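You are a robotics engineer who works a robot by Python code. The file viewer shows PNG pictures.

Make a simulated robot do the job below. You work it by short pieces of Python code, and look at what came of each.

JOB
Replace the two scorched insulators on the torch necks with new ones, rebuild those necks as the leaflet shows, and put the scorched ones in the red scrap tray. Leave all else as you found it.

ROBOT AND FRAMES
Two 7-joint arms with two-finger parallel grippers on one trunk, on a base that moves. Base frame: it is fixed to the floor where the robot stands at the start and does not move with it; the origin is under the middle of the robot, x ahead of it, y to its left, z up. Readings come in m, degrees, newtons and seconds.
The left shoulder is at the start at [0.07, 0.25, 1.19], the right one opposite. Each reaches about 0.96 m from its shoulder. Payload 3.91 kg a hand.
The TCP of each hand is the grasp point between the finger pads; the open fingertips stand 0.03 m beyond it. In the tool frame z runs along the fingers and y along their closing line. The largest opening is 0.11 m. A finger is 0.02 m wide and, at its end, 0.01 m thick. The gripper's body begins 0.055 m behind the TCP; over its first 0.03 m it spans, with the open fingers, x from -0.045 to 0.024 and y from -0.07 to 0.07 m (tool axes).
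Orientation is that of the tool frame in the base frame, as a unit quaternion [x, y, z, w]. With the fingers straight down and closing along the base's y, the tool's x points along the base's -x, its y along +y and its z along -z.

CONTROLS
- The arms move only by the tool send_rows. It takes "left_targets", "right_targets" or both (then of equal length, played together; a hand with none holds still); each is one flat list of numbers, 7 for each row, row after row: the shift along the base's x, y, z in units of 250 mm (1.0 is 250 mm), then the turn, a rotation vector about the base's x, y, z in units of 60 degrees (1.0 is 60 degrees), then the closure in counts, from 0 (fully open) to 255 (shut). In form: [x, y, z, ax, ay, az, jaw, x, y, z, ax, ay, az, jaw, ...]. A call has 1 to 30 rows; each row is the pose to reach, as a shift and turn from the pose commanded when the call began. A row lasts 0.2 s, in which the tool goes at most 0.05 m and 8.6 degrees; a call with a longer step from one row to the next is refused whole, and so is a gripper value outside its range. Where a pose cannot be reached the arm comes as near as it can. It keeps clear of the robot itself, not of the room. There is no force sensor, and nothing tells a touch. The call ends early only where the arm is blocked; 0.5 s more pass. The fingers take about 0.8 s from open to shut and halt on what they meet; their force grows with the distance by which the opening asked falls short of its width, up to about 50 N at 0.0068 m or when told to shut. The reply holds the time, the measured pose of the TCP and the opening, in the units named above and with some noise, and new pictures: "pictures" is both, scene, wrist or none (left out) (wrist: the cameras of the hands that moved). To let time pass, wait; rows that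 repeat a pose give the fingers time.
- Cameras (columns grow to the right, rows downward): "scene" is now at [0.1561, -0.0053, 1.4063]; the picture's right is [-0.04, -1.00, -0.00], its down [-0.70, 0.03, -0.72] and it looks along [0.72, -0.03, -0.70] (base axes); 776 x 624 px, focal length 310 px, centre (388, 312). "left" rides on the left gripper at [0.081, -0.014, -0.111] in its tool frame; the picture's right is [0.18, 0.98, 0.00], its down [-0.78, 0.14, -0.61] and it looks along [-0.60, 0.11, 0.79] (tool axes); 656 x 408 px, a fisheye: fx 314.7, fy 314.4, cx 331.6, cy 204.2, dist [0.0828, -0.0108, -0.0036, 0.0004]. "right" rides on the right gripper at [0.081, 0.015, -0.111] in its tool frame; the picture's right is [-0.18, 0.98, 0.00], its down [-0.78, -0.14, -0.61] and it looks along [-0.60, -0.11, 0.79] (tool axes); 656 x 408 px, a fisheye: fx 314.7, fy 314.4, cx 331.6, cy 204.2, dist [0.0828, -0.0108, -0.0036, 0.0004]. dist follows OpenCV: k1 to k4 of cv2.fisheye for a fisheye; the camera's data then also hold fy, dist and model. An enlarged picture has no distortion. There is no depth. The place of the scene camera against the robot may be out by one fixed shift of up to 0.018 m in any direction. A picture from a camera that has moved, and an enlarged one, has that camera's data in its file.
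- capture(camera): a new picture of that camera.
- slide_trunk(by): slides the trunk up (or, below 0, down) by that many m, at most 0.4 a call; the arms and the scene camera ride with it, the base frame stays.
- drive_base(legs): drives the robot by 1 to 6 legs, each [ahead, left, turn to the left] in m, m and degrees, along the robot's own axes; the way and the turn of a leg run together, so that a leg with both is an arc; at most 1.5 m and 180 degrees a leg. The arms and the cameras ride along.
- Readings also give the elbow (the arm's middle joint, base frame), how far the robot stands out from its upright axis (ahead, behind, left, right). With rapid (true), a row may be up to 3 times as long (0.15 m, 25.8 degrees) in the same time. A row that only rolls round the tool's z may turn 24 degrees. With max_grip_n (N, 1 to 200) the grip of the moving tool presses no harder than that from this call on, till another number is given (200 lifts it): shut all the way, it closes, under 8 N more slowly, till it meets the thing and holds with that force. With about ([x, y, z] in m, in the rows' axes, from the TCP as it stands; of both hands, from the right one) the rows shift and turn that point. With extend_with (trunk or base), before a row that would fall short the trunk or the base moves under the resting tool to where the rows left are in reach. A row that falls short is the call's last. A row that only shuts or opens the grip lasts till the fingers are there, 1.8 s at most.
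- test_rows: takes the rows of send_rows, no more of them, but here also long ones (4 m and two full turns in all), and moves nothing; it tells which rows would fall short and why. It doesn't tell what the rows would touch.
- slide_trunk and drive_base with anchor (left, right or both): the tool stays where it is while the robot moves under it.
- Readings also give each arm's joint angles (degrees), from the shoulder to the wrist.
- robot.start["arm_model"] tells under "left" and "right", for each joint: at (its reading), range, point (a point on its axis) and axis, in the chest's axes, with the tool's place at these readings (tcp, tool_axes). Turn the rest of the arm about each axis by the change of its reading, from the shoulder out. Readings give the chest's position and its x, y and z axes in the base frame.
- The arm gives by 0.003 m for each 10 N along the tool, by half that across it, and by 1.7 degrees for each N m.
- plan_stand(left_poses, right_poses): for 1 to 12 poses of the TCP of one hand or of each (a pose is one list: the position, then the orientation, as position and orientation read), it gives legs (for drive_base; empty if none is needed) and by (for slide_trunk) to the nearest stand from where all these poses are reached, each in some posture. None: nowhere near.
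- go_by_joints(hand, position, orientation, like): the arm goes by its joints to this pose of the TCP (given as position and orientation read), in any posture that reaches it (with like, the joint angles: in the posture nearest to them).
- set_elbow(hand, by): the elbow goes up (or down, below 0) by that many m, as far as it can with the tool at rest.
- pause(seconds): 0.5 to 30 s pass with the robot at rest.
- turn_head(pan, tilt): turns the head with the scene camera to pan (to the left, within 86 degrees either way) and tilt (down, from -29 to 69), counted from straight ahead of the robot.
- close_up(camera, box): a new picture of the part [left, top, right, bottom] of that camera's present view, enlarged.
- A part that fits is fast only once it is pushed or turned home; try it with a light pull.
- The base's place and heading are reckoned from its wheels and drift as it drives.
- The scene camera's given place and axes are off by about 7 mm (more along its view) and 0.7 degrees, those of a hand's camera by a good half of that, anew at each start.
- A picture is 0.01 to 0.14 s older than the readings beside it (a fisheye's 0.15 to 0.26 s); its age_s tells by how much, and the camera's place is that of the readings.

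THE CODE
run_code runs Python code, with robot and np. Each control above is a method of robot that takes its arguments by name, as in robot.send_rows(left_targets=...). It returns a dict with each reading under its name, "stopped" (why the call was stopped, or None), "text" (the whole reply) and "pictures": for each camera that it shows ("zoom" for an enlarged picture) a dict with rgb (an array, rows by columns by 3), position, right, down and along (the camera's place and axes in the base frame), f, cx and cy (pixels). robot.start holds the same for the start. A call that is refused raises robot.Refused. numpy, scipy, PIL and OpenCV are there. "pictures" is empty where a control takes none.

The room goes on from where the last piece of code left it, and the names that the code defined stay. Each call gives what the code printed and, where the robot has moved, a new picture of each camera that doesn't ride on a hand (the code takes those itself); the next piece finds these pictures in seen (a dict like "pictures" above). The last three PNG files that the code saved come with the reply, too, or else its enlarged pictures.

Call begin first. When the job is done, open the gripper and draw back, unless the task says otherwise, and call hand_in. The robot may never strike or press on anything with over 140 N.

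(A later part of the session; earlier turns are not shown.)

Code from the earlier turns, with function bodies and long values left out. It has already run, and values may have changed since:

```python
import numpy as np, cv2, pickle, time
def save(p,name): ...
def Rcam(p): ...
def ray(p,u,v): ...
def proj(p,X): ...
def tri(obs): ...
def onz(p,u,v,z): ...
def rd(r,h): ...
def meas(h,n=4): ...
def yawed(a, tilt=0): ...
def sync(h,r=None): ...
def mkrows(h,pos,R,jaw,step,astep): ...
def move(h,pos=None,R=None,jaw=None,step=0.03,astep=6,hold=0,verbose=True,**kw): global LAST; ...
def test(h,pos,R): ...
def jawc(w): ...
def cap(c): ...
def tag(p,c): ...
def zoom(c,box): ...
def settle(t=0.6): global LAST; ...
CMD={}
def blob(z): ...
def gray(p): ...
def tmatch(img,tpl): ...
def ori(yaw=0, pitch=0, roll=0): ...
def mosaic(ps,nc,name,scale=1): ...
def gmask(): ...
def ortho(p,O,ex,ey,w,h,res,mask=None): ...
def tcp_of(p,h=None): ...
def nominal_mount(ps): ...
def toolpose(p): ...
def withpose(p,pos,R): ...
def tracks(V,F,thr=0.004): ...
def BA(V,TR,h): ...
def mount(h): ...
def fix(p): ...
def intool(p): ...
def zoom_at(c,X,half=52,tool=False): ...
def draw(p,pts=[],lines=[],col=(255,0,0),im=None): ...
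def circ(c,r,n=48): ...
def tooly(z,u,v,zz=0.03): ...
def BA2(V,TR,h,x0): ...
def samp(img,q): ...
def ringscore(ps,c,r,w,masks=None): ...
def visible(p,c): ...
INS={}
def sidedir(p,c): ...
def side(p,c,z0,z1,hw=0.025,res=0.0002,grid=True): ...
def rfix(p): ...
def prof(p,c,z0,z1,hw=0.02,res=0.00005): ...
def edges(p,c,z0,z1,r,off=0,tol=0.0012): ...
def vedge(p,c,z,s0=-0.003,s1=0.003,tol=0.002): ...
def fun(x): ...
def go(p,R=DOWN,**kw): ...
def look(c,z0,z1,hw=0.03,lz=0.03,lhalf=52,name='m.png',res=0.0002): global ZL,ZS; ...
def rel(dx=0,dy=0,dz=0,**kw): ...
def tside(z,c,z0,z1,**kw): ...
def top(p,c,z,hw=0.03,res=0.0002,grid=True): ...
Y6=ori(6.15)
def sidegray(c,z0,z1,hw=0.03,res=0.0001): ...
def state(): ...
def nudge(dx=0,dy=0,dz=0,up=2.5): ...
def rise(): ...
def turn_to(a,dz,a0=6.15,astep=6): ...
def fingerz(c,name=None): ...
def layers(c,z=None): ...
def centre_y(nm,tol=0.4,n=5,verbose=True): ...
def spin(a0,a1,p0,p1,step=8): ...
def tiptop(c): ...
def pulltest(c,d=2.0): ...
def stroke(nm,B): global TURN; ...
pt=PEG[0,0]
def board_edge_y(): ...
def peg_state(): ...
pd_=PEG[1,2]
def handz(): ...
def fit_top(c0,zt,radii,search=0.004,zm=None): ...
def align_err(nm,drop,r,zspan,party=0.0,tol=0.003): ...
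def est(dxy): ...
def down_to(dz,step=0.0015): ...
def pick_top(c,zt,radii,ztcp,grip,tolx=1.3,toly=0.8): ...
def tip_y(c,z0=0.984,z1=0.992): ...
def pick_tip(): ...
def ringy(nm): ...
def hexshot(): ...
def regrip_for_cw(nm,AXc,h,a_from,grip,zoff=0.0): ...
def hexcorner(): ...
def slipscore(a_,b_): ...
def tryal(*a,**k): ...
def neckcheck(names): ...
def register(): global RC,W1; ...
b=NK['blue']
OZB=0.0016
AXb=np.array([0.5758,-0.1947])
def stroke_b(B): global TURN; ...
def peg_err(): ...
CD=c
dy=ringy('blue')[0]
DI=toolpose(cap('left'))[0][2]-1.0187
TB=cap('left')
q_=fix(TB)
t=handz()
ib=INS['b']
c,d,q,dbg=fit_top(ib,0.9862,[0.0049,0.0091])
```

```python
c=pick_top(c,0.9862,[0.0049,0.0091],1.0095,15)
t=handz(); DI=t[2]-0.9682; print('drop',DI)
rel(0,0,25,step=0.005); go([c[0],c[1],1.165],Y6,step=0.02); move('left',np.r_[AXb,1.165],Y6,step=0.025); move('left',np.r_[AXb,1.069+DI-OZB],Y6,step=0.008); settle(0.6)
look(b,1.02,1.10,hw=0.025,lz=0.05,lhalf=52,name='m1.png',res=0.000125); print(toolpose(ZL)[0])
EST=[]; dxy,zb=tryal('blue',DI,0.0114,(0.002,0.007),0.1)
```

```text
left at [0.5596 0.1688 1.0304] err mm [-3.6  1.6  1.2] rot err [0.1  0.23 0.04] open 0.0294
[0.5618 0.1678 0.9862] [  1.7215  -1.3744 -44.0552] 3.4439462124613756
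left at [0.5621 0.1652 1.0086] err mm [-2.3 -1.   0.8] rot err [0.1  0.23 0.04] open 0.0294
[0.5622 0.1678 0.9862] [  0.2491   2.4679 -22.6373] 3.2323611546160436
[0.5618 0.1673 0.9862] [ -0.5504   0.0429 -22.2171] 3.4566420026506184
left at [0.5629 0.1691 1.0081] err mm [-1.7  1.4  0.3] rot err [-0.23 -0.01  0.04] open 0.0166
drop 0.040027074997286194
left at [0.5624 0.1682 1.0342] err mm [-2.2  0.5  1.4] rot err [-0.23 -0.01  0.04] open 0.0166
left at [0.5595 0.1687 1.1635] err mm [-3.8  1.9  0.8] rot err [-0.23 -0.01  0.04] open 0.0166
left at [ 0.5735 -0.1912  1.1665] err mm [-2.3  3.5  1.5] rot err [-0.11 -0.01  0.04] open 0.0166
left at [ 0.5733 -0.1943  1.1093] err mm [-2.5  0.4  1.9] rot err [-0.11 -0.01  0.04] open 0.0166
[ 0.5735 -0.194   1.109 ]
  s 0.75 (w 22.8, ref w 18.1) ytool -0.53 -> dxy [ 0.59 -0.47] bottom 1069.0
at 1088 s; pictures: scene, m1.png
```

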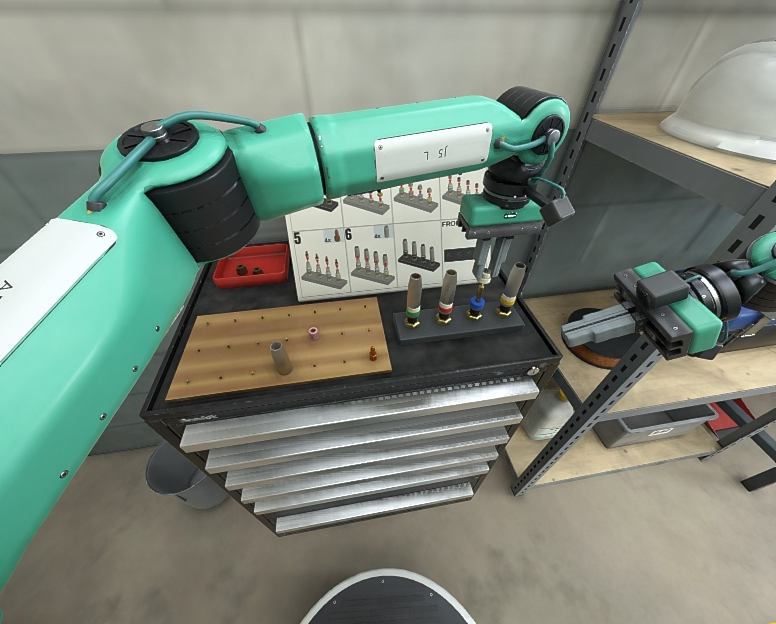

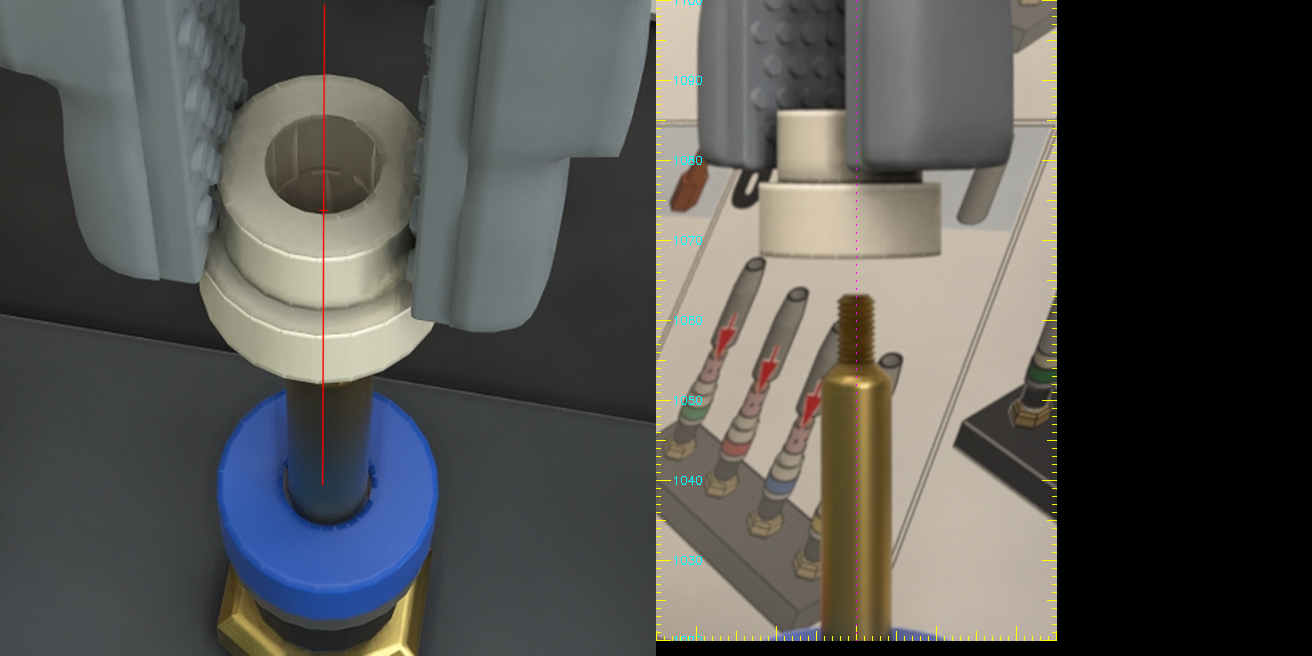

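```python
DI=1.109-1.0683
for dz in (5,4,3.5):
    down_to(dz,step=0.002); settle(0.5); dxy,zb=tryal('blue',DI,0.0114,(0.002,0.007),0.1)
down_to(8); settle(0.5); dxy,zb=tryal('blue',DI,0.0114,(0.002,0.007),0.1)
look(b,1.02,1.10,hw=0.025,lz=0.05,lhalf=52,name='m0.png',res=0.000125); zb=toolpose(ZL)[0][2]-DI
assert zb<1.0505
down_to((zb-1.0187)*1000-3,step=0.0025); settle(0.5); dxy,zb=tryal('blue',DI,0.0114,(0.002,0.007),0.1); zb=handz()[2]-DI
down_to((zb-1.0187)*1000+0.7); settle(0.5)
look(b,1.0,1.08,hw=0.025,lz=0.04,lhalf=52,name='m1.png',res=0.000125); print(toolpose(ZL)[0][2]-DI)
```

```text
left at [ 0.5748 -0.1956  1.105 ] err mm [-1.6 -0.4  2.6] rot err [-0.23 -0.01  0.04] open 0.0166
  s 0.25 (w 22.7, ref w 18.1) ytool -0.00 -> dxy [0.34 0.03] bottom 1064.1
left at [ 0.5753 -0.1947  1.0988] err mm [-1.3  0.5  0.4] rot err [-0.23 -0.01  0.04] open 0.0166
  s -0.93 (w 22.7, ref w 18.0) ytool 0.63 -> dxy [-0.74  0.55] bottom 1058.5
left at [ 0.5746 -0.1937  1.0965] err mm [-1.7  1.3  1.6] rot err [-0.23 -0.01  0.04] open 0.0166
  s -0.10 (w 22.8, ref w 18.1) ytool 0.04 -> dxy [-0.1   0.03] bottom 1056.5
left at [ 0.5742 -0.1946  1.0865] err mm [-2.1  0.4 -0.4] rot err [-0.11 -0.01  0.04] open 0.0166
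  s -0.60 (w 22.8, ref w 18.0) ytool 0.63 -> dxy [-0.29  0.6 ] bottom 1046.3
left at [ 0.5741 -0.1956  1.0641] err mm [-2.1 -0.8  1.8] rot err [-0.11 -0.01  0.04] open 0.0166
  s -0.60 (w 22.8, ref w 18.1) ytool 0.48 -> dxy [-0.42  0.43] bottom 1023.3
left at [ 0.5743 -0.1934  1.0594] err mm [-1.9  1.4  2.4] rot err [-0.23 -0.01  0.04] open 0.0166
1.019002601066403
at 1098 s; pictures: scene, m0.png, m1.png
```

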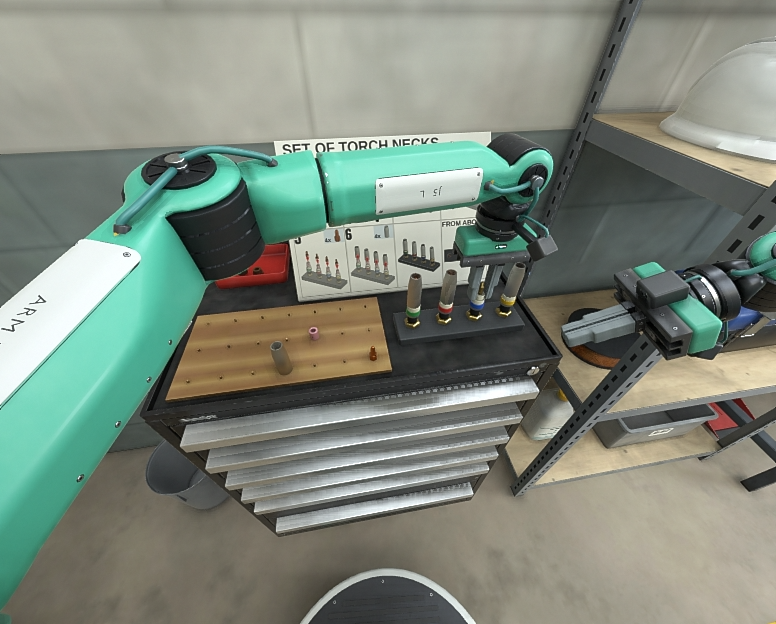

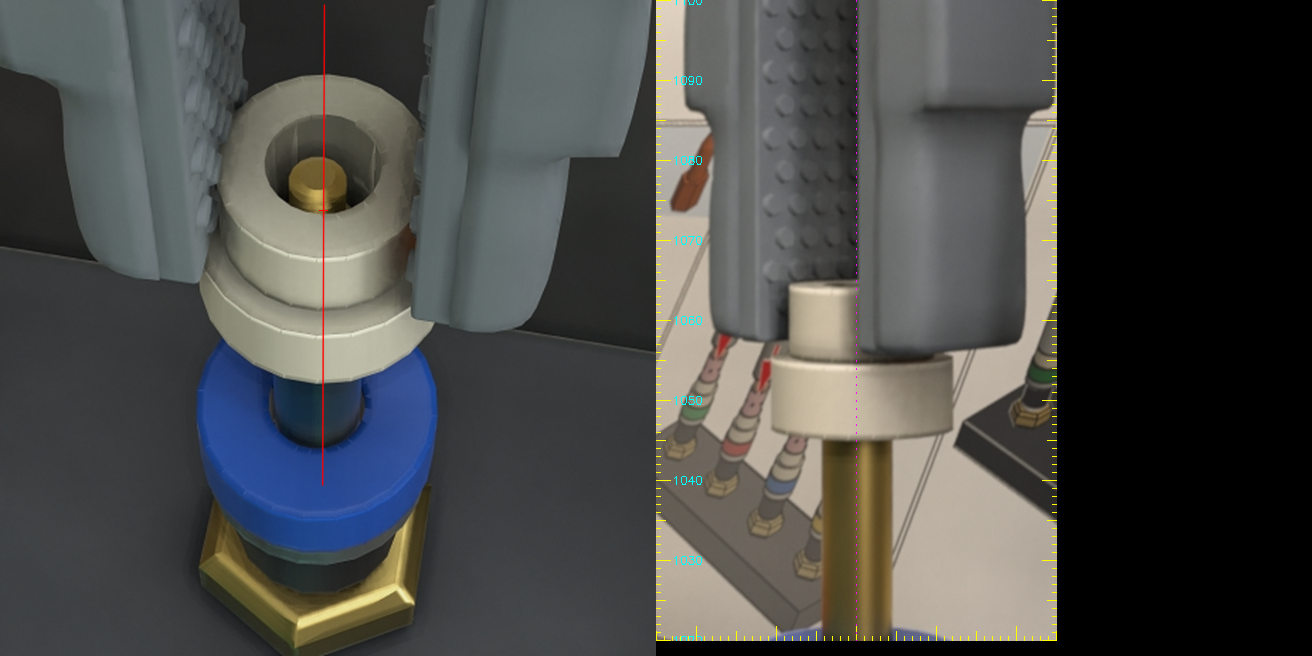

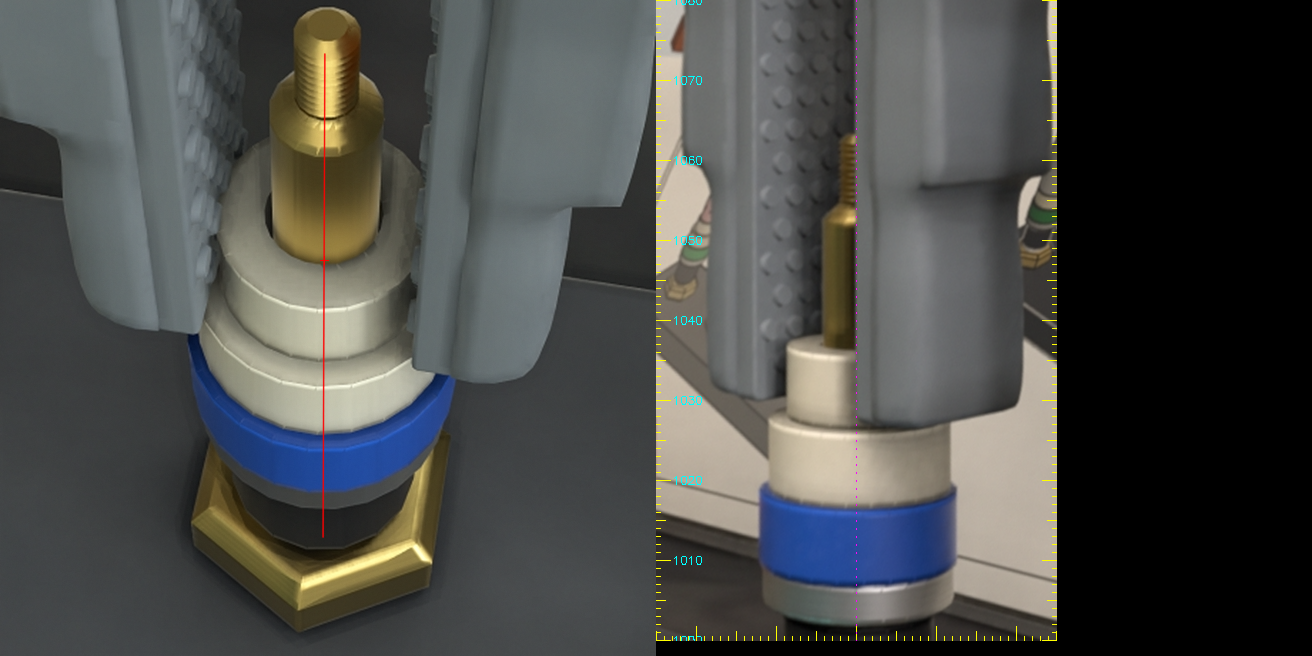

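```python
move('left',jaw=jawc(0.029),hold=4); settle(0.5); rel(0,0,45,step=0.006); settle(0.5); print(layers(b)[0])
look(b,1.0,1.08,hw=0.025,lz=0.07,lhalf=52,name='m0.png',res=0.000125)
go([b[0],b[1],1.15],Y6,step=0.012); go([CD[0],CD[1],1.15],Y6,step=0.025); go([CD[0],CD[1],1.06],Y6,step=0.015); settle(0.5)
c,d,q,dbg=fit_top(CD,0.9862,[0.0049,0.0079]); print(c,d,q); save(dbg,'m2.png'); assert q>2
c=pick_top(c,0.9862,[0.0049,0.0079],1.0055,15)
DD=handz()[2]-0.9682; print('drop',DD)
rel(0,0,25,step=0.004); go([c[0],c[1],1.16],Y6,step=0.02); move('left',np.r_[AXb,1.16],Y6,step=0.025); move('left',np.r_[AXb,1.069+DD-OZB],Y6,step=0.008); settle(0.6)
look(b,1.02,1.10,hw=0.025,lz=0.05,lhalf=52,name='m1.png',res=0.000125); print(toolpose(ZL)[0])
EST=[]; dxy,zb=tryal('blue',DD,0.0079,(0.0012,0.0045),0.0)
```

```text
left at [ 0.5742 -0.1941  1.0582] err mm [-2.   0.7  1.2] rot err [-0.11 -0.01  0.04] open 0.0289
left at [ 0.5724 -0.1943  1.1035] err mm [-3.8  0.5  1.5] rot err [-0.11 -0.01  0.04] open 0.0289
{'collar_bot': 1001.95, 'ring_bot': 1006.7, 'ring_top': 1017.0, 'flange_top': 1026.25, 'ins_top': 1036.35, 'dif_top': 1054.4, 'tip_top': 1084.15}
left at [ 0.5723 -0.1927  1.148 ] err mm [-3.4  2.2  0.3] rot err [-0.11 -0.01  0.04] open 0.0289
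left at [0.5459 0.1061 1.1497] err mm [-2.9  0.9  2. ] rot err [-0.23 -0.01  0.04] open 0.0289
left at [0.5453 0.1058 1.0598] err mm [-3.5  0.6  2.1] rot err [0.11 0.01 0.16] open 0.0289
[0.5476 0.1052 0.9862] [  2.0757  -1.0793 -74.2437] 3.21114597788813
left at [0.5476 0.104  1.0265] err mm [-1.5 -0.7  1.3] rot err [0.   0.   0.16] open 0.0289
[0.5475 0.105  0.9862] [  0.2975   0.5866 -40.5855] 2.757967864832616
left at [0.5473 0.1067 1.0053] err mm [-2.   1.6  1.7] rot err [-0.01  0.11  0.16] open 0.0289
[0.5482 0.1051 0.9862] [  0.7907  -1.768  -19.5018] 2.6450239913955436
[0.5475 0.105  0.9862] [ -0.0898  -0.0967 -17.9084] 2.87027051706227
left at [0.5484 0.105  1.0046] err mm [-1.4  1.   1. ] rot err [ 0.12 -0.11  0.04] open 0.0147
drop 0.036306721666008235
left at [0.5465 0.1052 1.0293] err mm [-3.3  1.2  0.7] rot err [ 0.12 -0.11  0.04] open 0.0147
left at [0.5462 0.1048 1.1601] err mm [-2.8  0.3  2.4] rot err [ 0.12 -0.11  0.04] open 0.0146
left at [ 0.5748 -0.1939  1.1625] err mm [-1.   0.8  2.5] rot err [ 0.12 -0.11  0.04] open 0.0146
left at [ 0.5748 -0.1935  1.1062] err mm [-1.   1.2  2.5] rot err [ 0.12 -0.11  0.04] open 0.0146
[ 0.5748 -0.1934  1.1054]
  s -0.35 (w 15.4, ref w 18.1) ytool -0.49 -> dxy [-0.9  -0.59] bottom 1069.0
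at 1126 s; pictures: scene, m0.png, m2.png, m1.png
```

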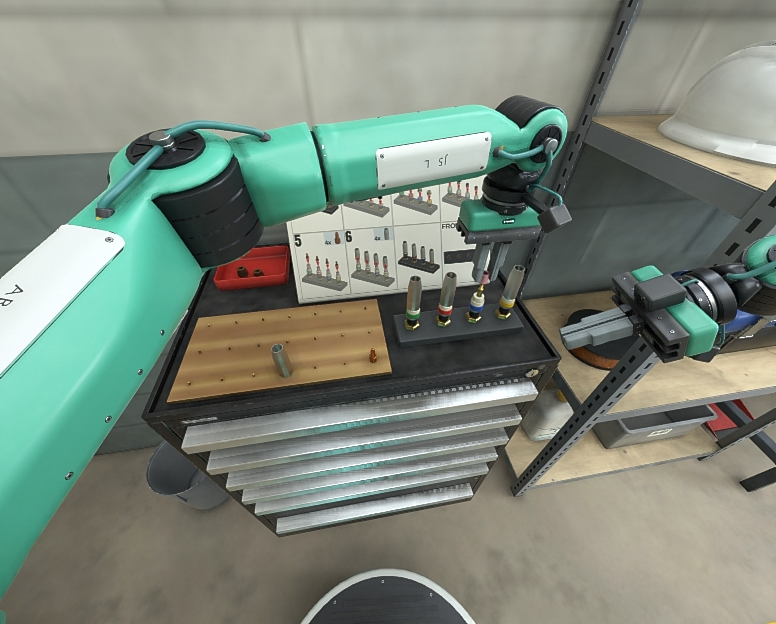

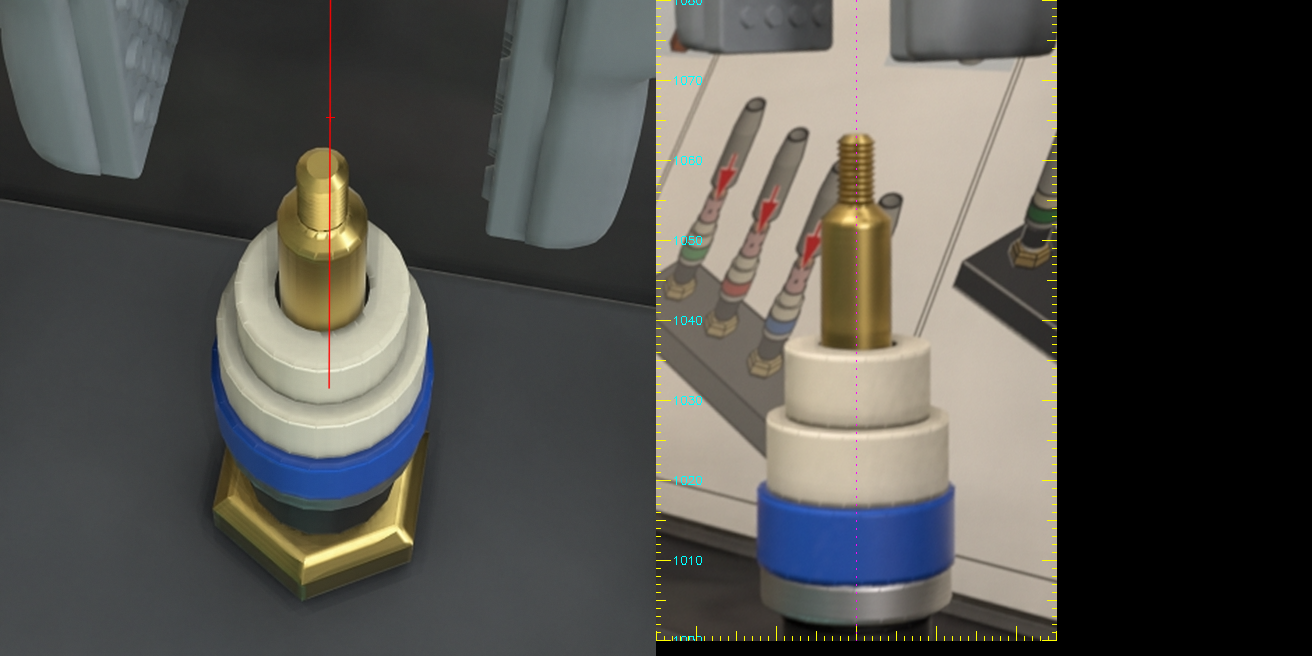

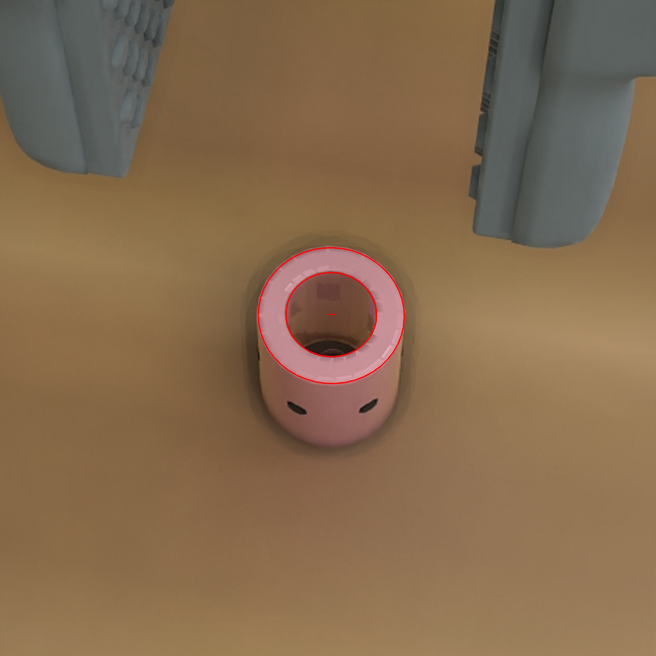

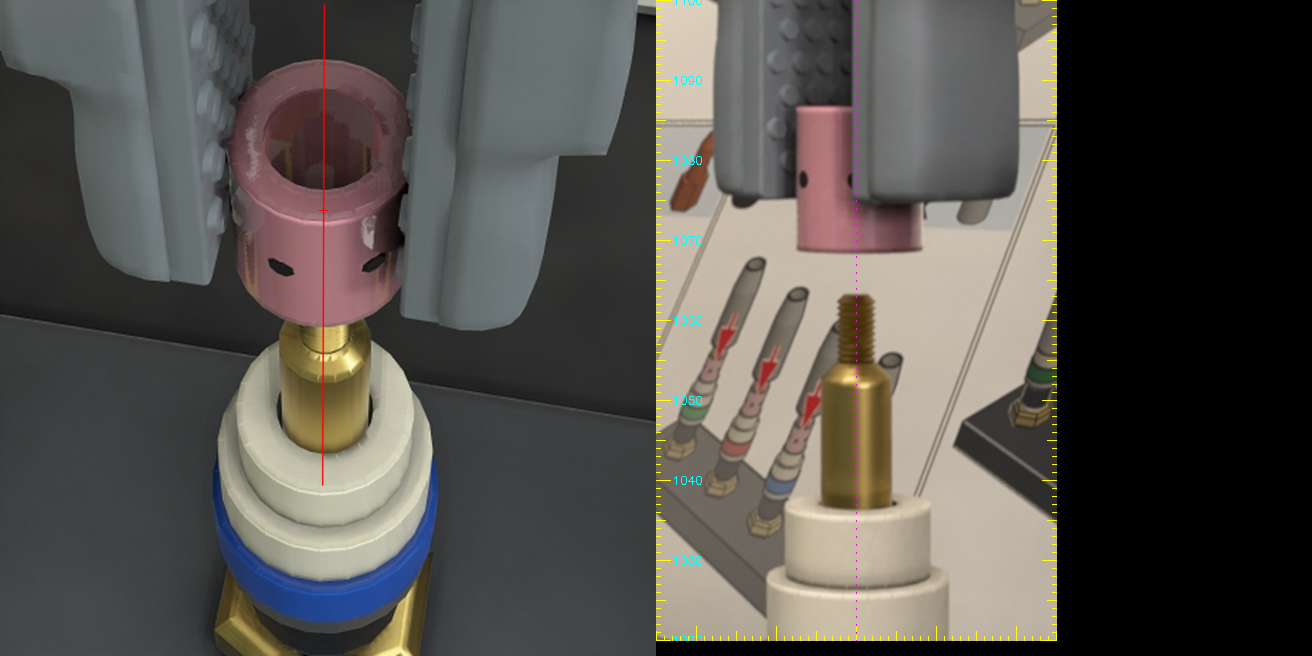

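```python
DD=0.0368
for dz in (5,4,4):
    down_to(dz,step=0.002); settle(0.5); dxy,zb=tryal('blue',DD,0.0079,(0.0012,0.0045),0.0)
down_to(8); settle(0.5); dxy,zb=tryal('blue',DD,0.0079,(0.0012,0.0045),0.0)
look(b,1.02,1.10,hw=0.025,lz=0.05,lhalf=52,name='m0.png',res=0.000125); zb=toolpose(ZL)[0][2]-DD
assert zb<1.0505
down_to((zb-1.0368)*1000+0.7); settle(0.5)
look(b,1.02,1.10,hw=0.025,lz=0.05,lhalf=52,name='m1.png',res=0.000125); print(toolpose(ZL)[0][2]-DD)
```

```text
left at [ 0.5735 -0.1949  1.1001] err mm [-1.4  0.4  1.4] rot err [ 0.12 -0.11  0.04] open 0.0146
  s 0.80 (w 15.6, ref w 18.1) ytool -0.27 -> dxy [ 0.88 -0.17] bottom 1063.2
left at [ 0.5747 -0.1945  1.0981] err mm [-0.6  0.9  3.4] rot err [ 0.12 -0.11  0.04] open 0.0146
  s -0.12 (w 15.6, ref w 18.1) ytool 0.13 -> dxy [-0.07  0.12] bottom 1060.6
left at [ 0.5751 -0.1946  1.0926] err mm [-0.2  0.7  1.9] rot err [ 0.12 -0.11  0.04] open 0.0146
  s 1.25 (w 19.1, ref w 18.2) ytool 0.03 -> dxy [1.75 0.22] bottom 1055.7
  skip edge fit
left at [ 0.574  -0.1944  1.0844] err mm [-1.3  0.9  1.7] rot err [ 0.12 -0.11  0.04] open 0.0146
  s 0.30 (w 15.5, ref w 18.1) ytool -0.35 -> dxy [ 0.12 -0.34] bottom 1047.5
left at [ 0.5731 -0.1931  1.0732] err mm [-2.2  2.3  1.9] rot err [ 0.12 -0.11  0.04] open 0.0142
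1.0362700102284546
at 1135 s; pictures: scene, m0.png, m1.png
```

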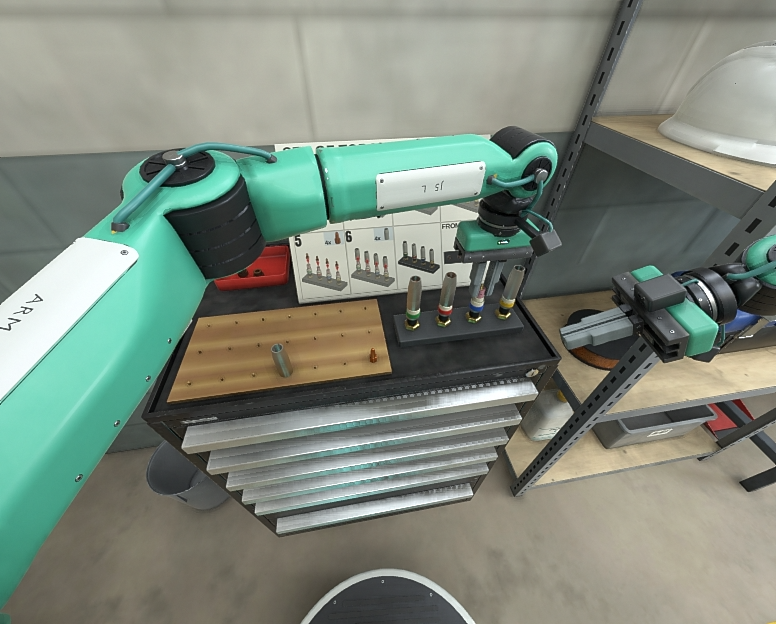

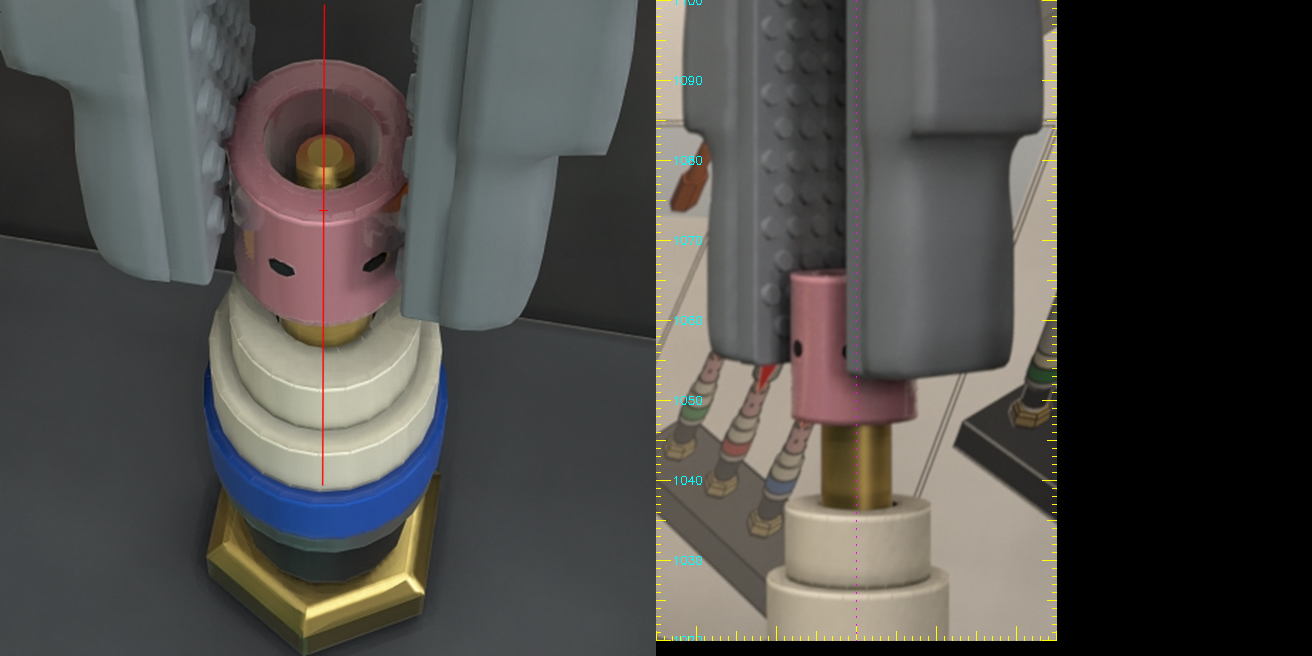

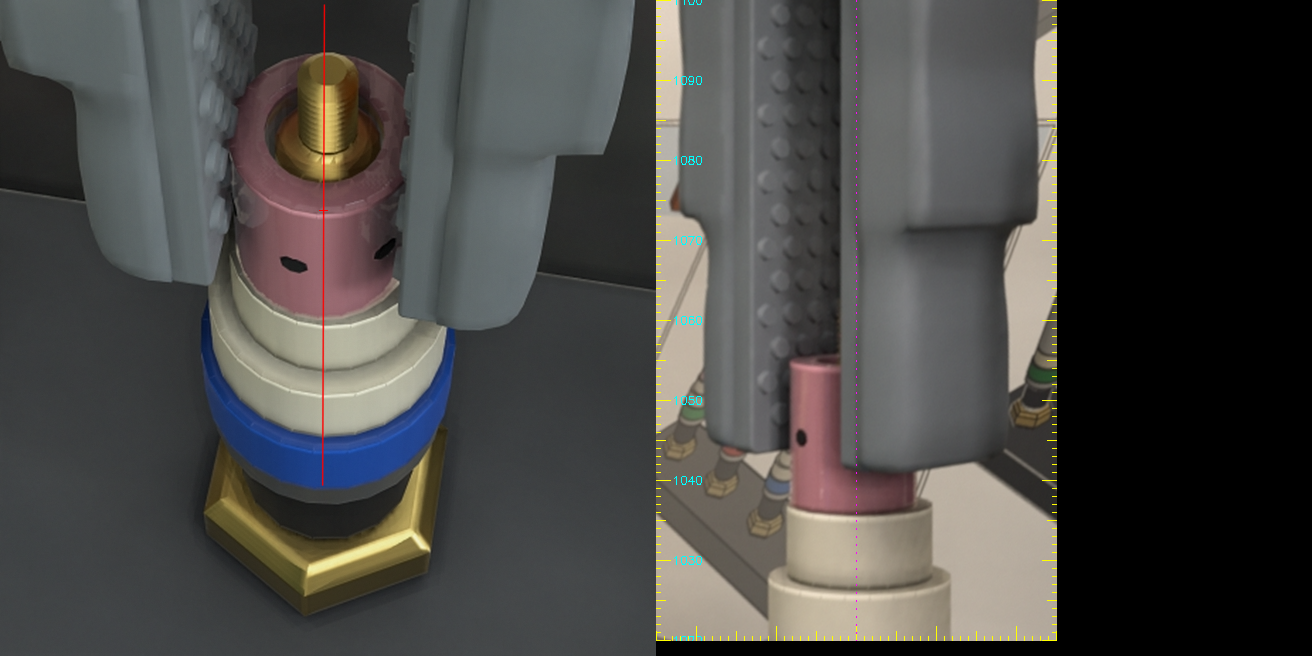

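```python
move('left',jaw=jawc(0.026),hold=4); settle(0.5); rel(0,0,40,step=0.006); go([b[0],b[1],1.15],Y6,step=0.012)
go([0.52,-0.05,1.15],Y6,step=0.025); go([pt[0]+0.0007,pt[1]-0.001,1.13],Y6,step=0.02); go([pt[0]+0.0007,pt[1]-0.001,1.04],Y6,step=0.015); settle(0.6)
c,d,q,dbg=fit_top(pt,0.9992,[0.0021],search=0.003); print(c,d,q,tip_y(pt)); save(dbg,'m2.png'); assert q>2
rel(d[0]*0.7,d[1]*0.7,d[2]+3,step=0.006); settle(0.5)
pick_tip()
DT=handz()[2]-0.9682; print('drop',DT)
rel(0,0,12,step=0.002); go([pt[0],pt[1],1.15],Y6,step=0.02); move('left',np.r_[AXb,1.15],Y6,step=0.025); move('left',np.r_[AXb,1.0695+DT-OZB],Y6,step=0.008); settle(0.6)
look(b,1.04,1.10,hw=0.02,lz=0.04,lhalf=52,name='m1.png',res=0.0001); print(toolpose(ZL)[0],ringy('blue')[:2])
```

```text
left at [ 0.5734 -0.1931  1.0732] err mm [-1.9  2.3  1.9] rot err [-0.11 -0.01  0.04] open 0.0265
left at [ 0.5749 -0.1925  1.1124] err mm [-0.4  2.9  1.1] rot err [-0.11 -0.01  0.04] open 0.0265
left at [ 0.5719 -0.193   1.1489] err mm [-3.8  1.9  1.2] rot err [-0.11 -0.01  0.04] open 0.0265
left at [ 0.5202 -0.0505  1.1487] err mm [-1.3  0.   1. ] rot err [-0.11 -0.01  0.04] open 0.0265
left at [ 0.4928 -0.0008  1.1309] err mm [-1.8  1.5  3.2] rot err [-0.11 -0.01  0.04] open 0.0265
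left at [ 0.494  -0.0004  1.0389] err mm [-0.6  1.9  1.2] rot err [-0.11 -0.01  0.04] open 0.0265
[0.4943 0.0002 0.9992] [  0.5381  -0.0278 -40.2137] 2.5803379036413037 (np.float64(-0.750720047424424), np.float64(9.649999999999942))
left at [ 0.4942 -0.0022  1.0025] err mm [-0.8  0.1  2. ] rot err [-0.11 -0.01  0.04] open 0.0265
[ 0.494  -0.0002  0.9992] [ 0.6343  1.4118 -3.9581] 2.403032633602796 (np.float64(1.055298130022025), np.float64(8.499999999999948))
[ 0.4939 -0.0005  0.9992] [-0.0044  1.2572 -1.9115] 2.3637302920212475 (np.float64(0.9009221929876997), np.float64(8.599999999999948))
[ 0.4934 -0.0006  0.9992] [-0.2637  0.0376 -2.2761] 2.4940922403984604 (np.float64(-0.13428331492303383), np.float64(8.599999999999948))
left at [ 0.494  -0.0007  1.0016] err mm [-1.4  0.4  1. ] rot err [0.   0.   0.04] open 0.0129
drop 0.03326748485583653
left at [ 0.4933 -0.0006  1.0139] err mm [-2.1  0.5  1.3] rot err [-0.01  0.11  0.04] open 0.0129
left at [ 0.4938 -0.0054  1.149 ] err mm [-0.1 -4.1  1.3] rot err [0.   0.   0.04] open 0.0129
left at [ 0.5741 -0.1949  1.1525] err mm [-1.7 -0.2  2.5] rot err [0.   0.   0.04] open 0.0129
left at [ 0.5741 -0.1937  1.1035] err mm [-1.7  1.   2.3] rot err [0.   0.   0.04] open 0.0129
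[ 0.5745 -0.1934  1.1032] (np.float64(-0.7800629538679432), np.float64(25.10000000000072))
at 1163 s; pictures: scene, m2.png, m1.png
```

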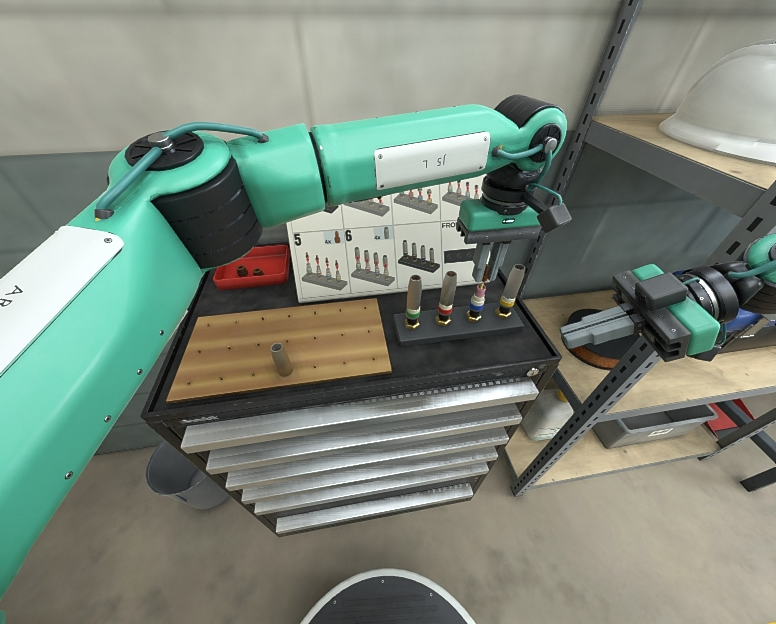

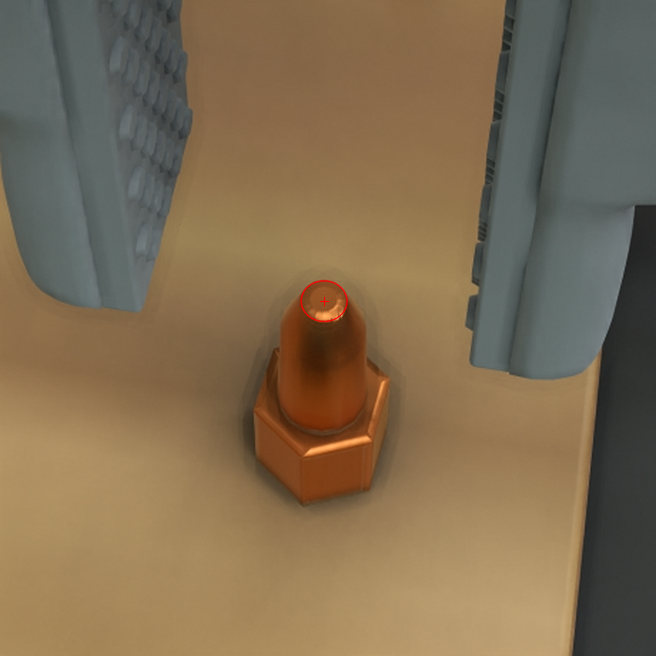

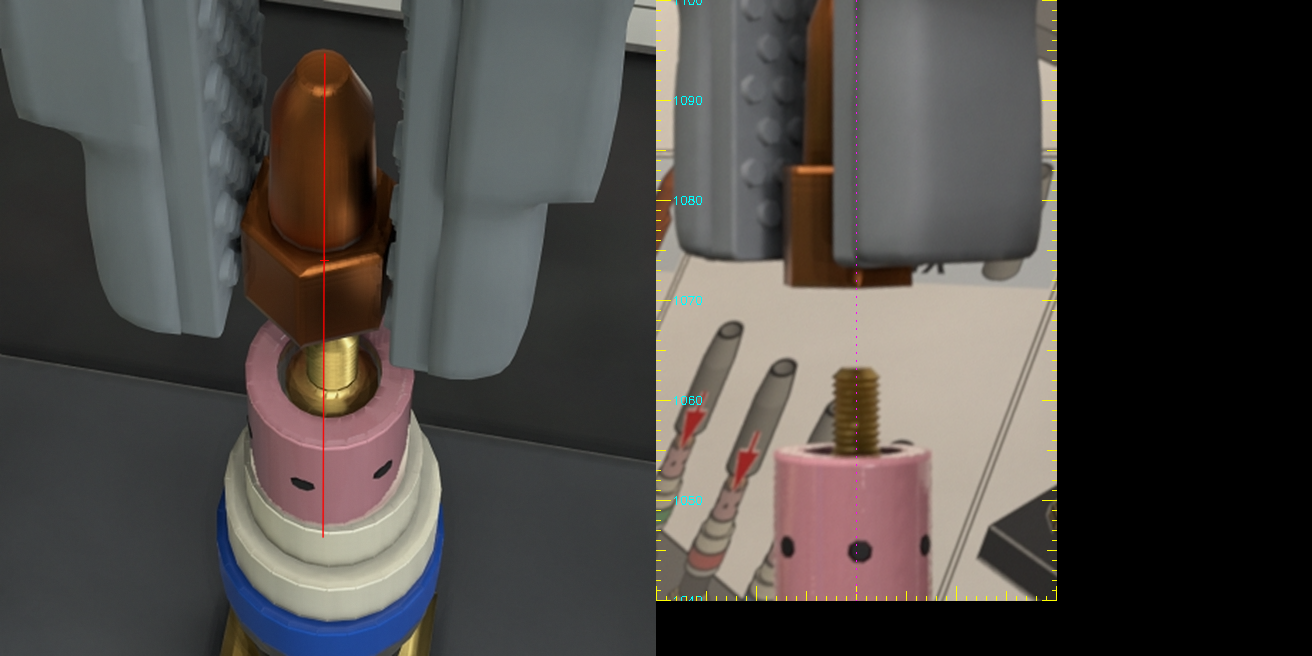

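```python
import inspect
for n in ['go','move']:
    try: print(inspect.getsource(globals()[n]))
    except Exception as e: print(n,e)
DT=0.0319
EST=[]
print(handz())
tryal('blue',DT,0.0064,(0.0005,0.0018),0.0,tol=0.002)
look(b,1.03,1.10,hw=0.03)
```

```text
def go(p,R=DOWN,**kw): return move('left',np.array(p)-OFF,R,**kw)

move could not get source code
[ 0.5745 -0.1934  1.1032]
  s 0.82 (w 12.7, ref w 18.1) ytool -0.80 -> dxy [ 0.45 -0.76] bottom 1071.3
at 1163 s; pictures: m.png
```

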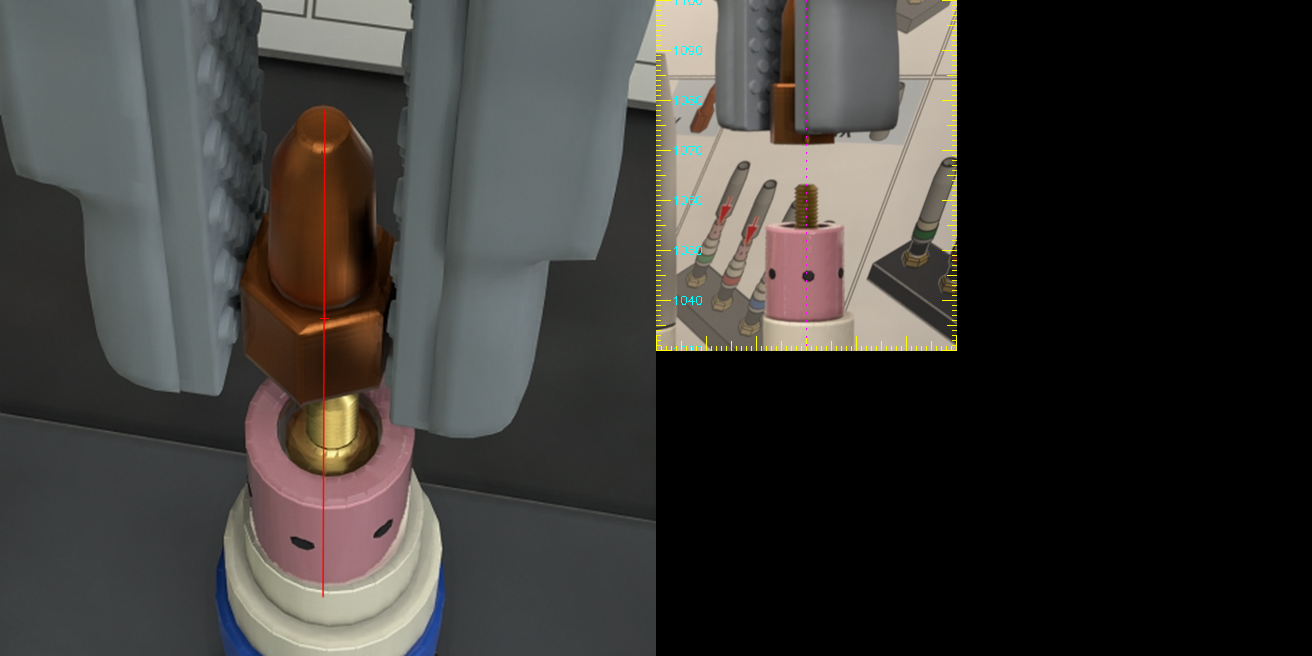

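```python
zs=(0.0005,0.0018)
for dz in [2.5,2.2,2.0]:
    down_to(dz); settle(0.5)
    tryal('blue',DT,0.0064,zs,0.0,tol=0.002)
print(EST)
look(b,1.03,1.10,hw=0.03,res=0.00012)
```

```text
left at [ 0.5745 -0.1948  1.0989] err mm [-1.8  0.7  0.2] rot err [0.   0.   0.04] open 0.0129
  s 0.10 (w 12.8, ref w 18.2) ytool 0.36 -> dxy [0.44 0.41] bottom 1067.7
left at [ 0.5747 -0.1946  1.0979] err mm [-1.8  0.7  1.4] rot err [0.   0.   0.04] open 0.0129
  s 0.20 (w 12.9, ref w 18.1) ytool 0.53 -> dxy [0.72 0.61] bottom 1066.1
left at [ 0.5734 -0.1948  1.0971] err mm [-3.3  0.3  2.6] rot err [0.   0.   0.04] open 0.0129
  s 0.45 (w 12.8, ref w 18.1) ytool 0.29 -> dxy [0.86 0.38] bottom 1063.7
[array([ 0.5763, -0.1955]), array([ 0.5767, -0.1951]), array([ 0.5772, -0.1946]), array([ 0.5776, -0.1947])]
at 1167 s; pictures: scene, m.png
```

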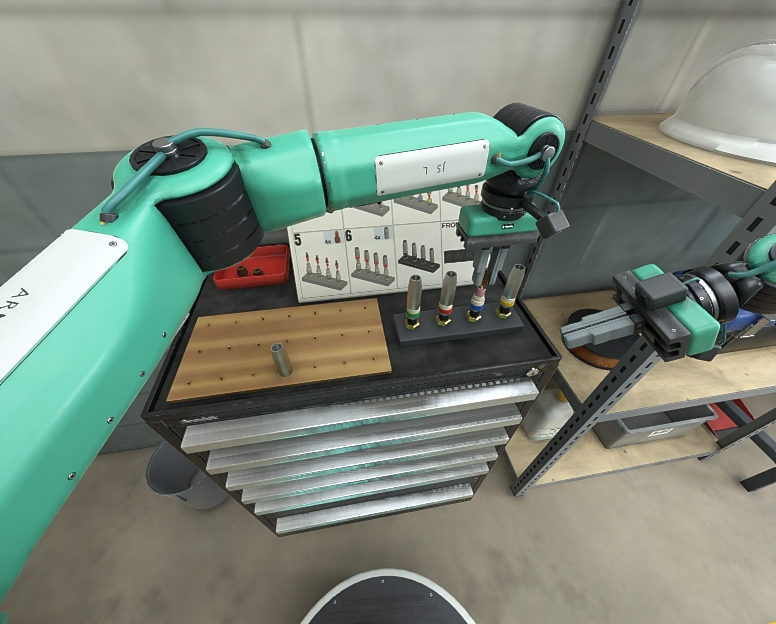

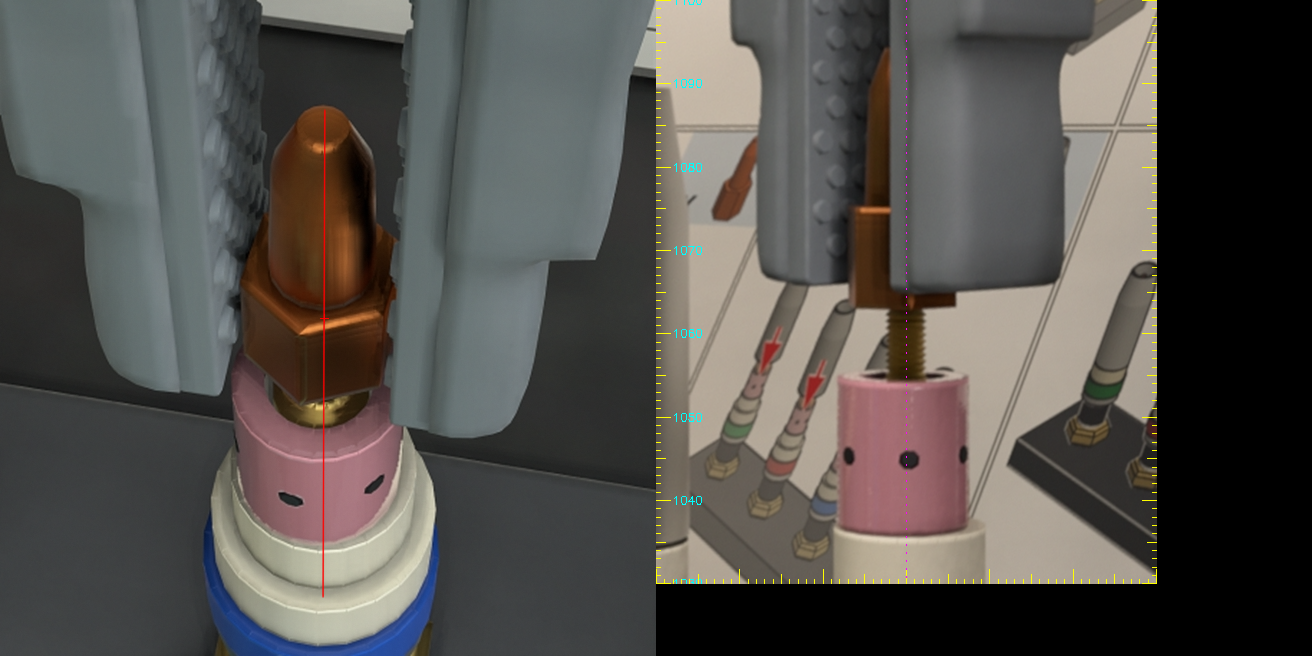

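```python
EST=EST[1:]
for dz in [1.4,1.4]:
    down_to(dz); settle(0.5)
    tryal('blue',DT,0.0064,zs,0.0,tol=0.002)
print(EST,CMD['left'][0],handz())
look(b,1.03,1.10,hw=0.03,res=0.00012)
```

```text
left at [ 0.5749 -0.1951  1.0934] err mm [-2.3 -0.3  0.3] rot err [0.   0.   0.04] open 0.0129
  s -0.33 (w 11.9, ref w 18.0) ytool 0.31 -> dxy [-0.19  0.29] bottom 1062.1
left at [ 0.5755 -0.1939  1.0935] err mm [-1.6  0.8  1.8] rot err [0.   0.   0.04] open 0.0129
  s -0.73 (w 12.0, ref w 18.1) ytool 0.51 -> dxy [-0.57  0.45] bottom 1061.7
[array([ 0.5767, -0.1951]), array([ 0.5772, -0.1946]), array([ 0.5776, -0.1947]), array([ 0.577 , -0.1945]), array([ 0.5765, -0.1943])] [ 0.5771 -0.1947  1.0917] [ 0.5747 -0.1947  1.0936]
at 1169 s; pictures: scene, m.png
```

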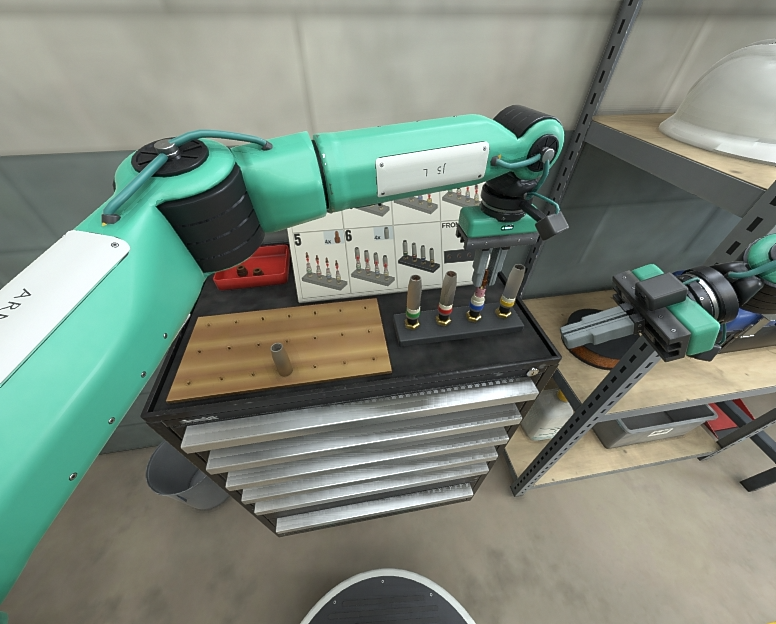

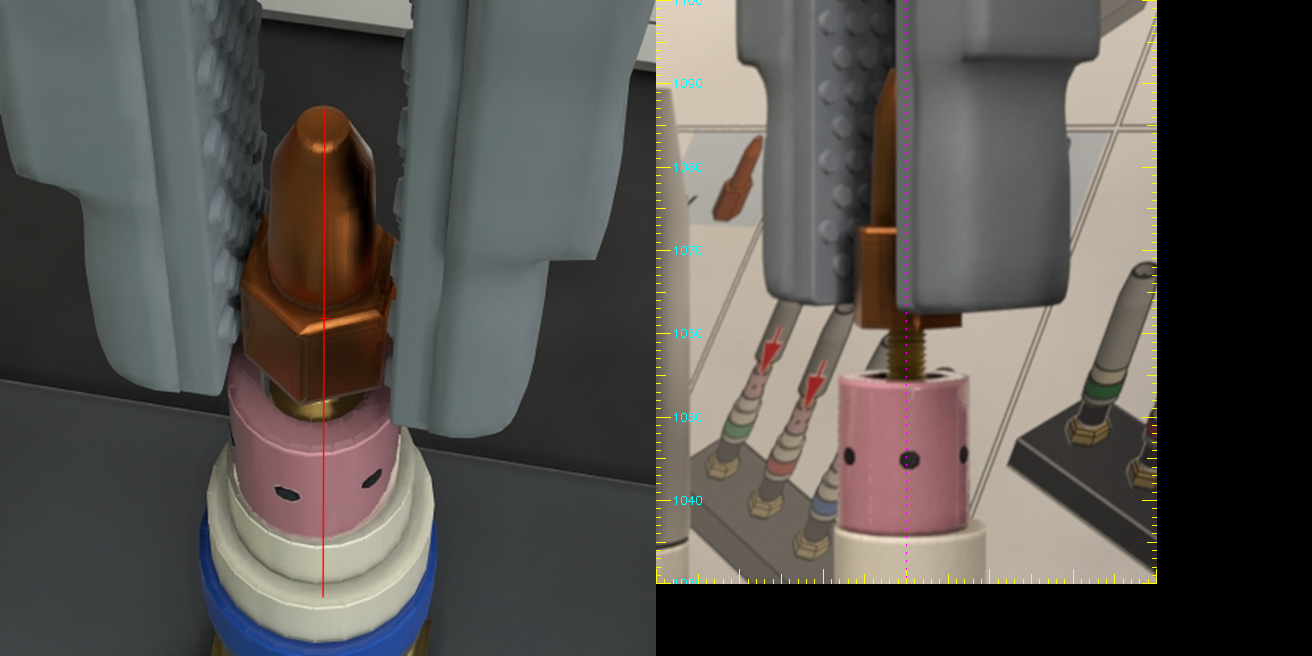

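```python
A0,A1=-54,246
move('left',[0.5764,-0.1946,1.0897],step=0.0015); settle(0.5)
print(handz())
p0=CMD['left'][0].copy(); p1=np.r_[AXb,1.0897]
spin(6.15,A1,p0,p1); settle(0.5)
h,z=tiptop(b); print('h',h,handz(),ringy('blue')[:2])
look(b,1.03,1.10,hw=0.03,res=0.00012)
```

```text
left at [ 0.5747 -0.1936  1.0918] err mm [-1.7  1.   2.1] rot err [0.11 0.12 0.04] open 0.0121
[ 0.5745 -0.1944  1.0915]
h 3.4500000000105757 [ 0.5749 -0.1937  1.0916] (np.float64(0.44079590331917723), np.float64(24.900000000000713))
at 1178 s; pictures: scene, m.png
```

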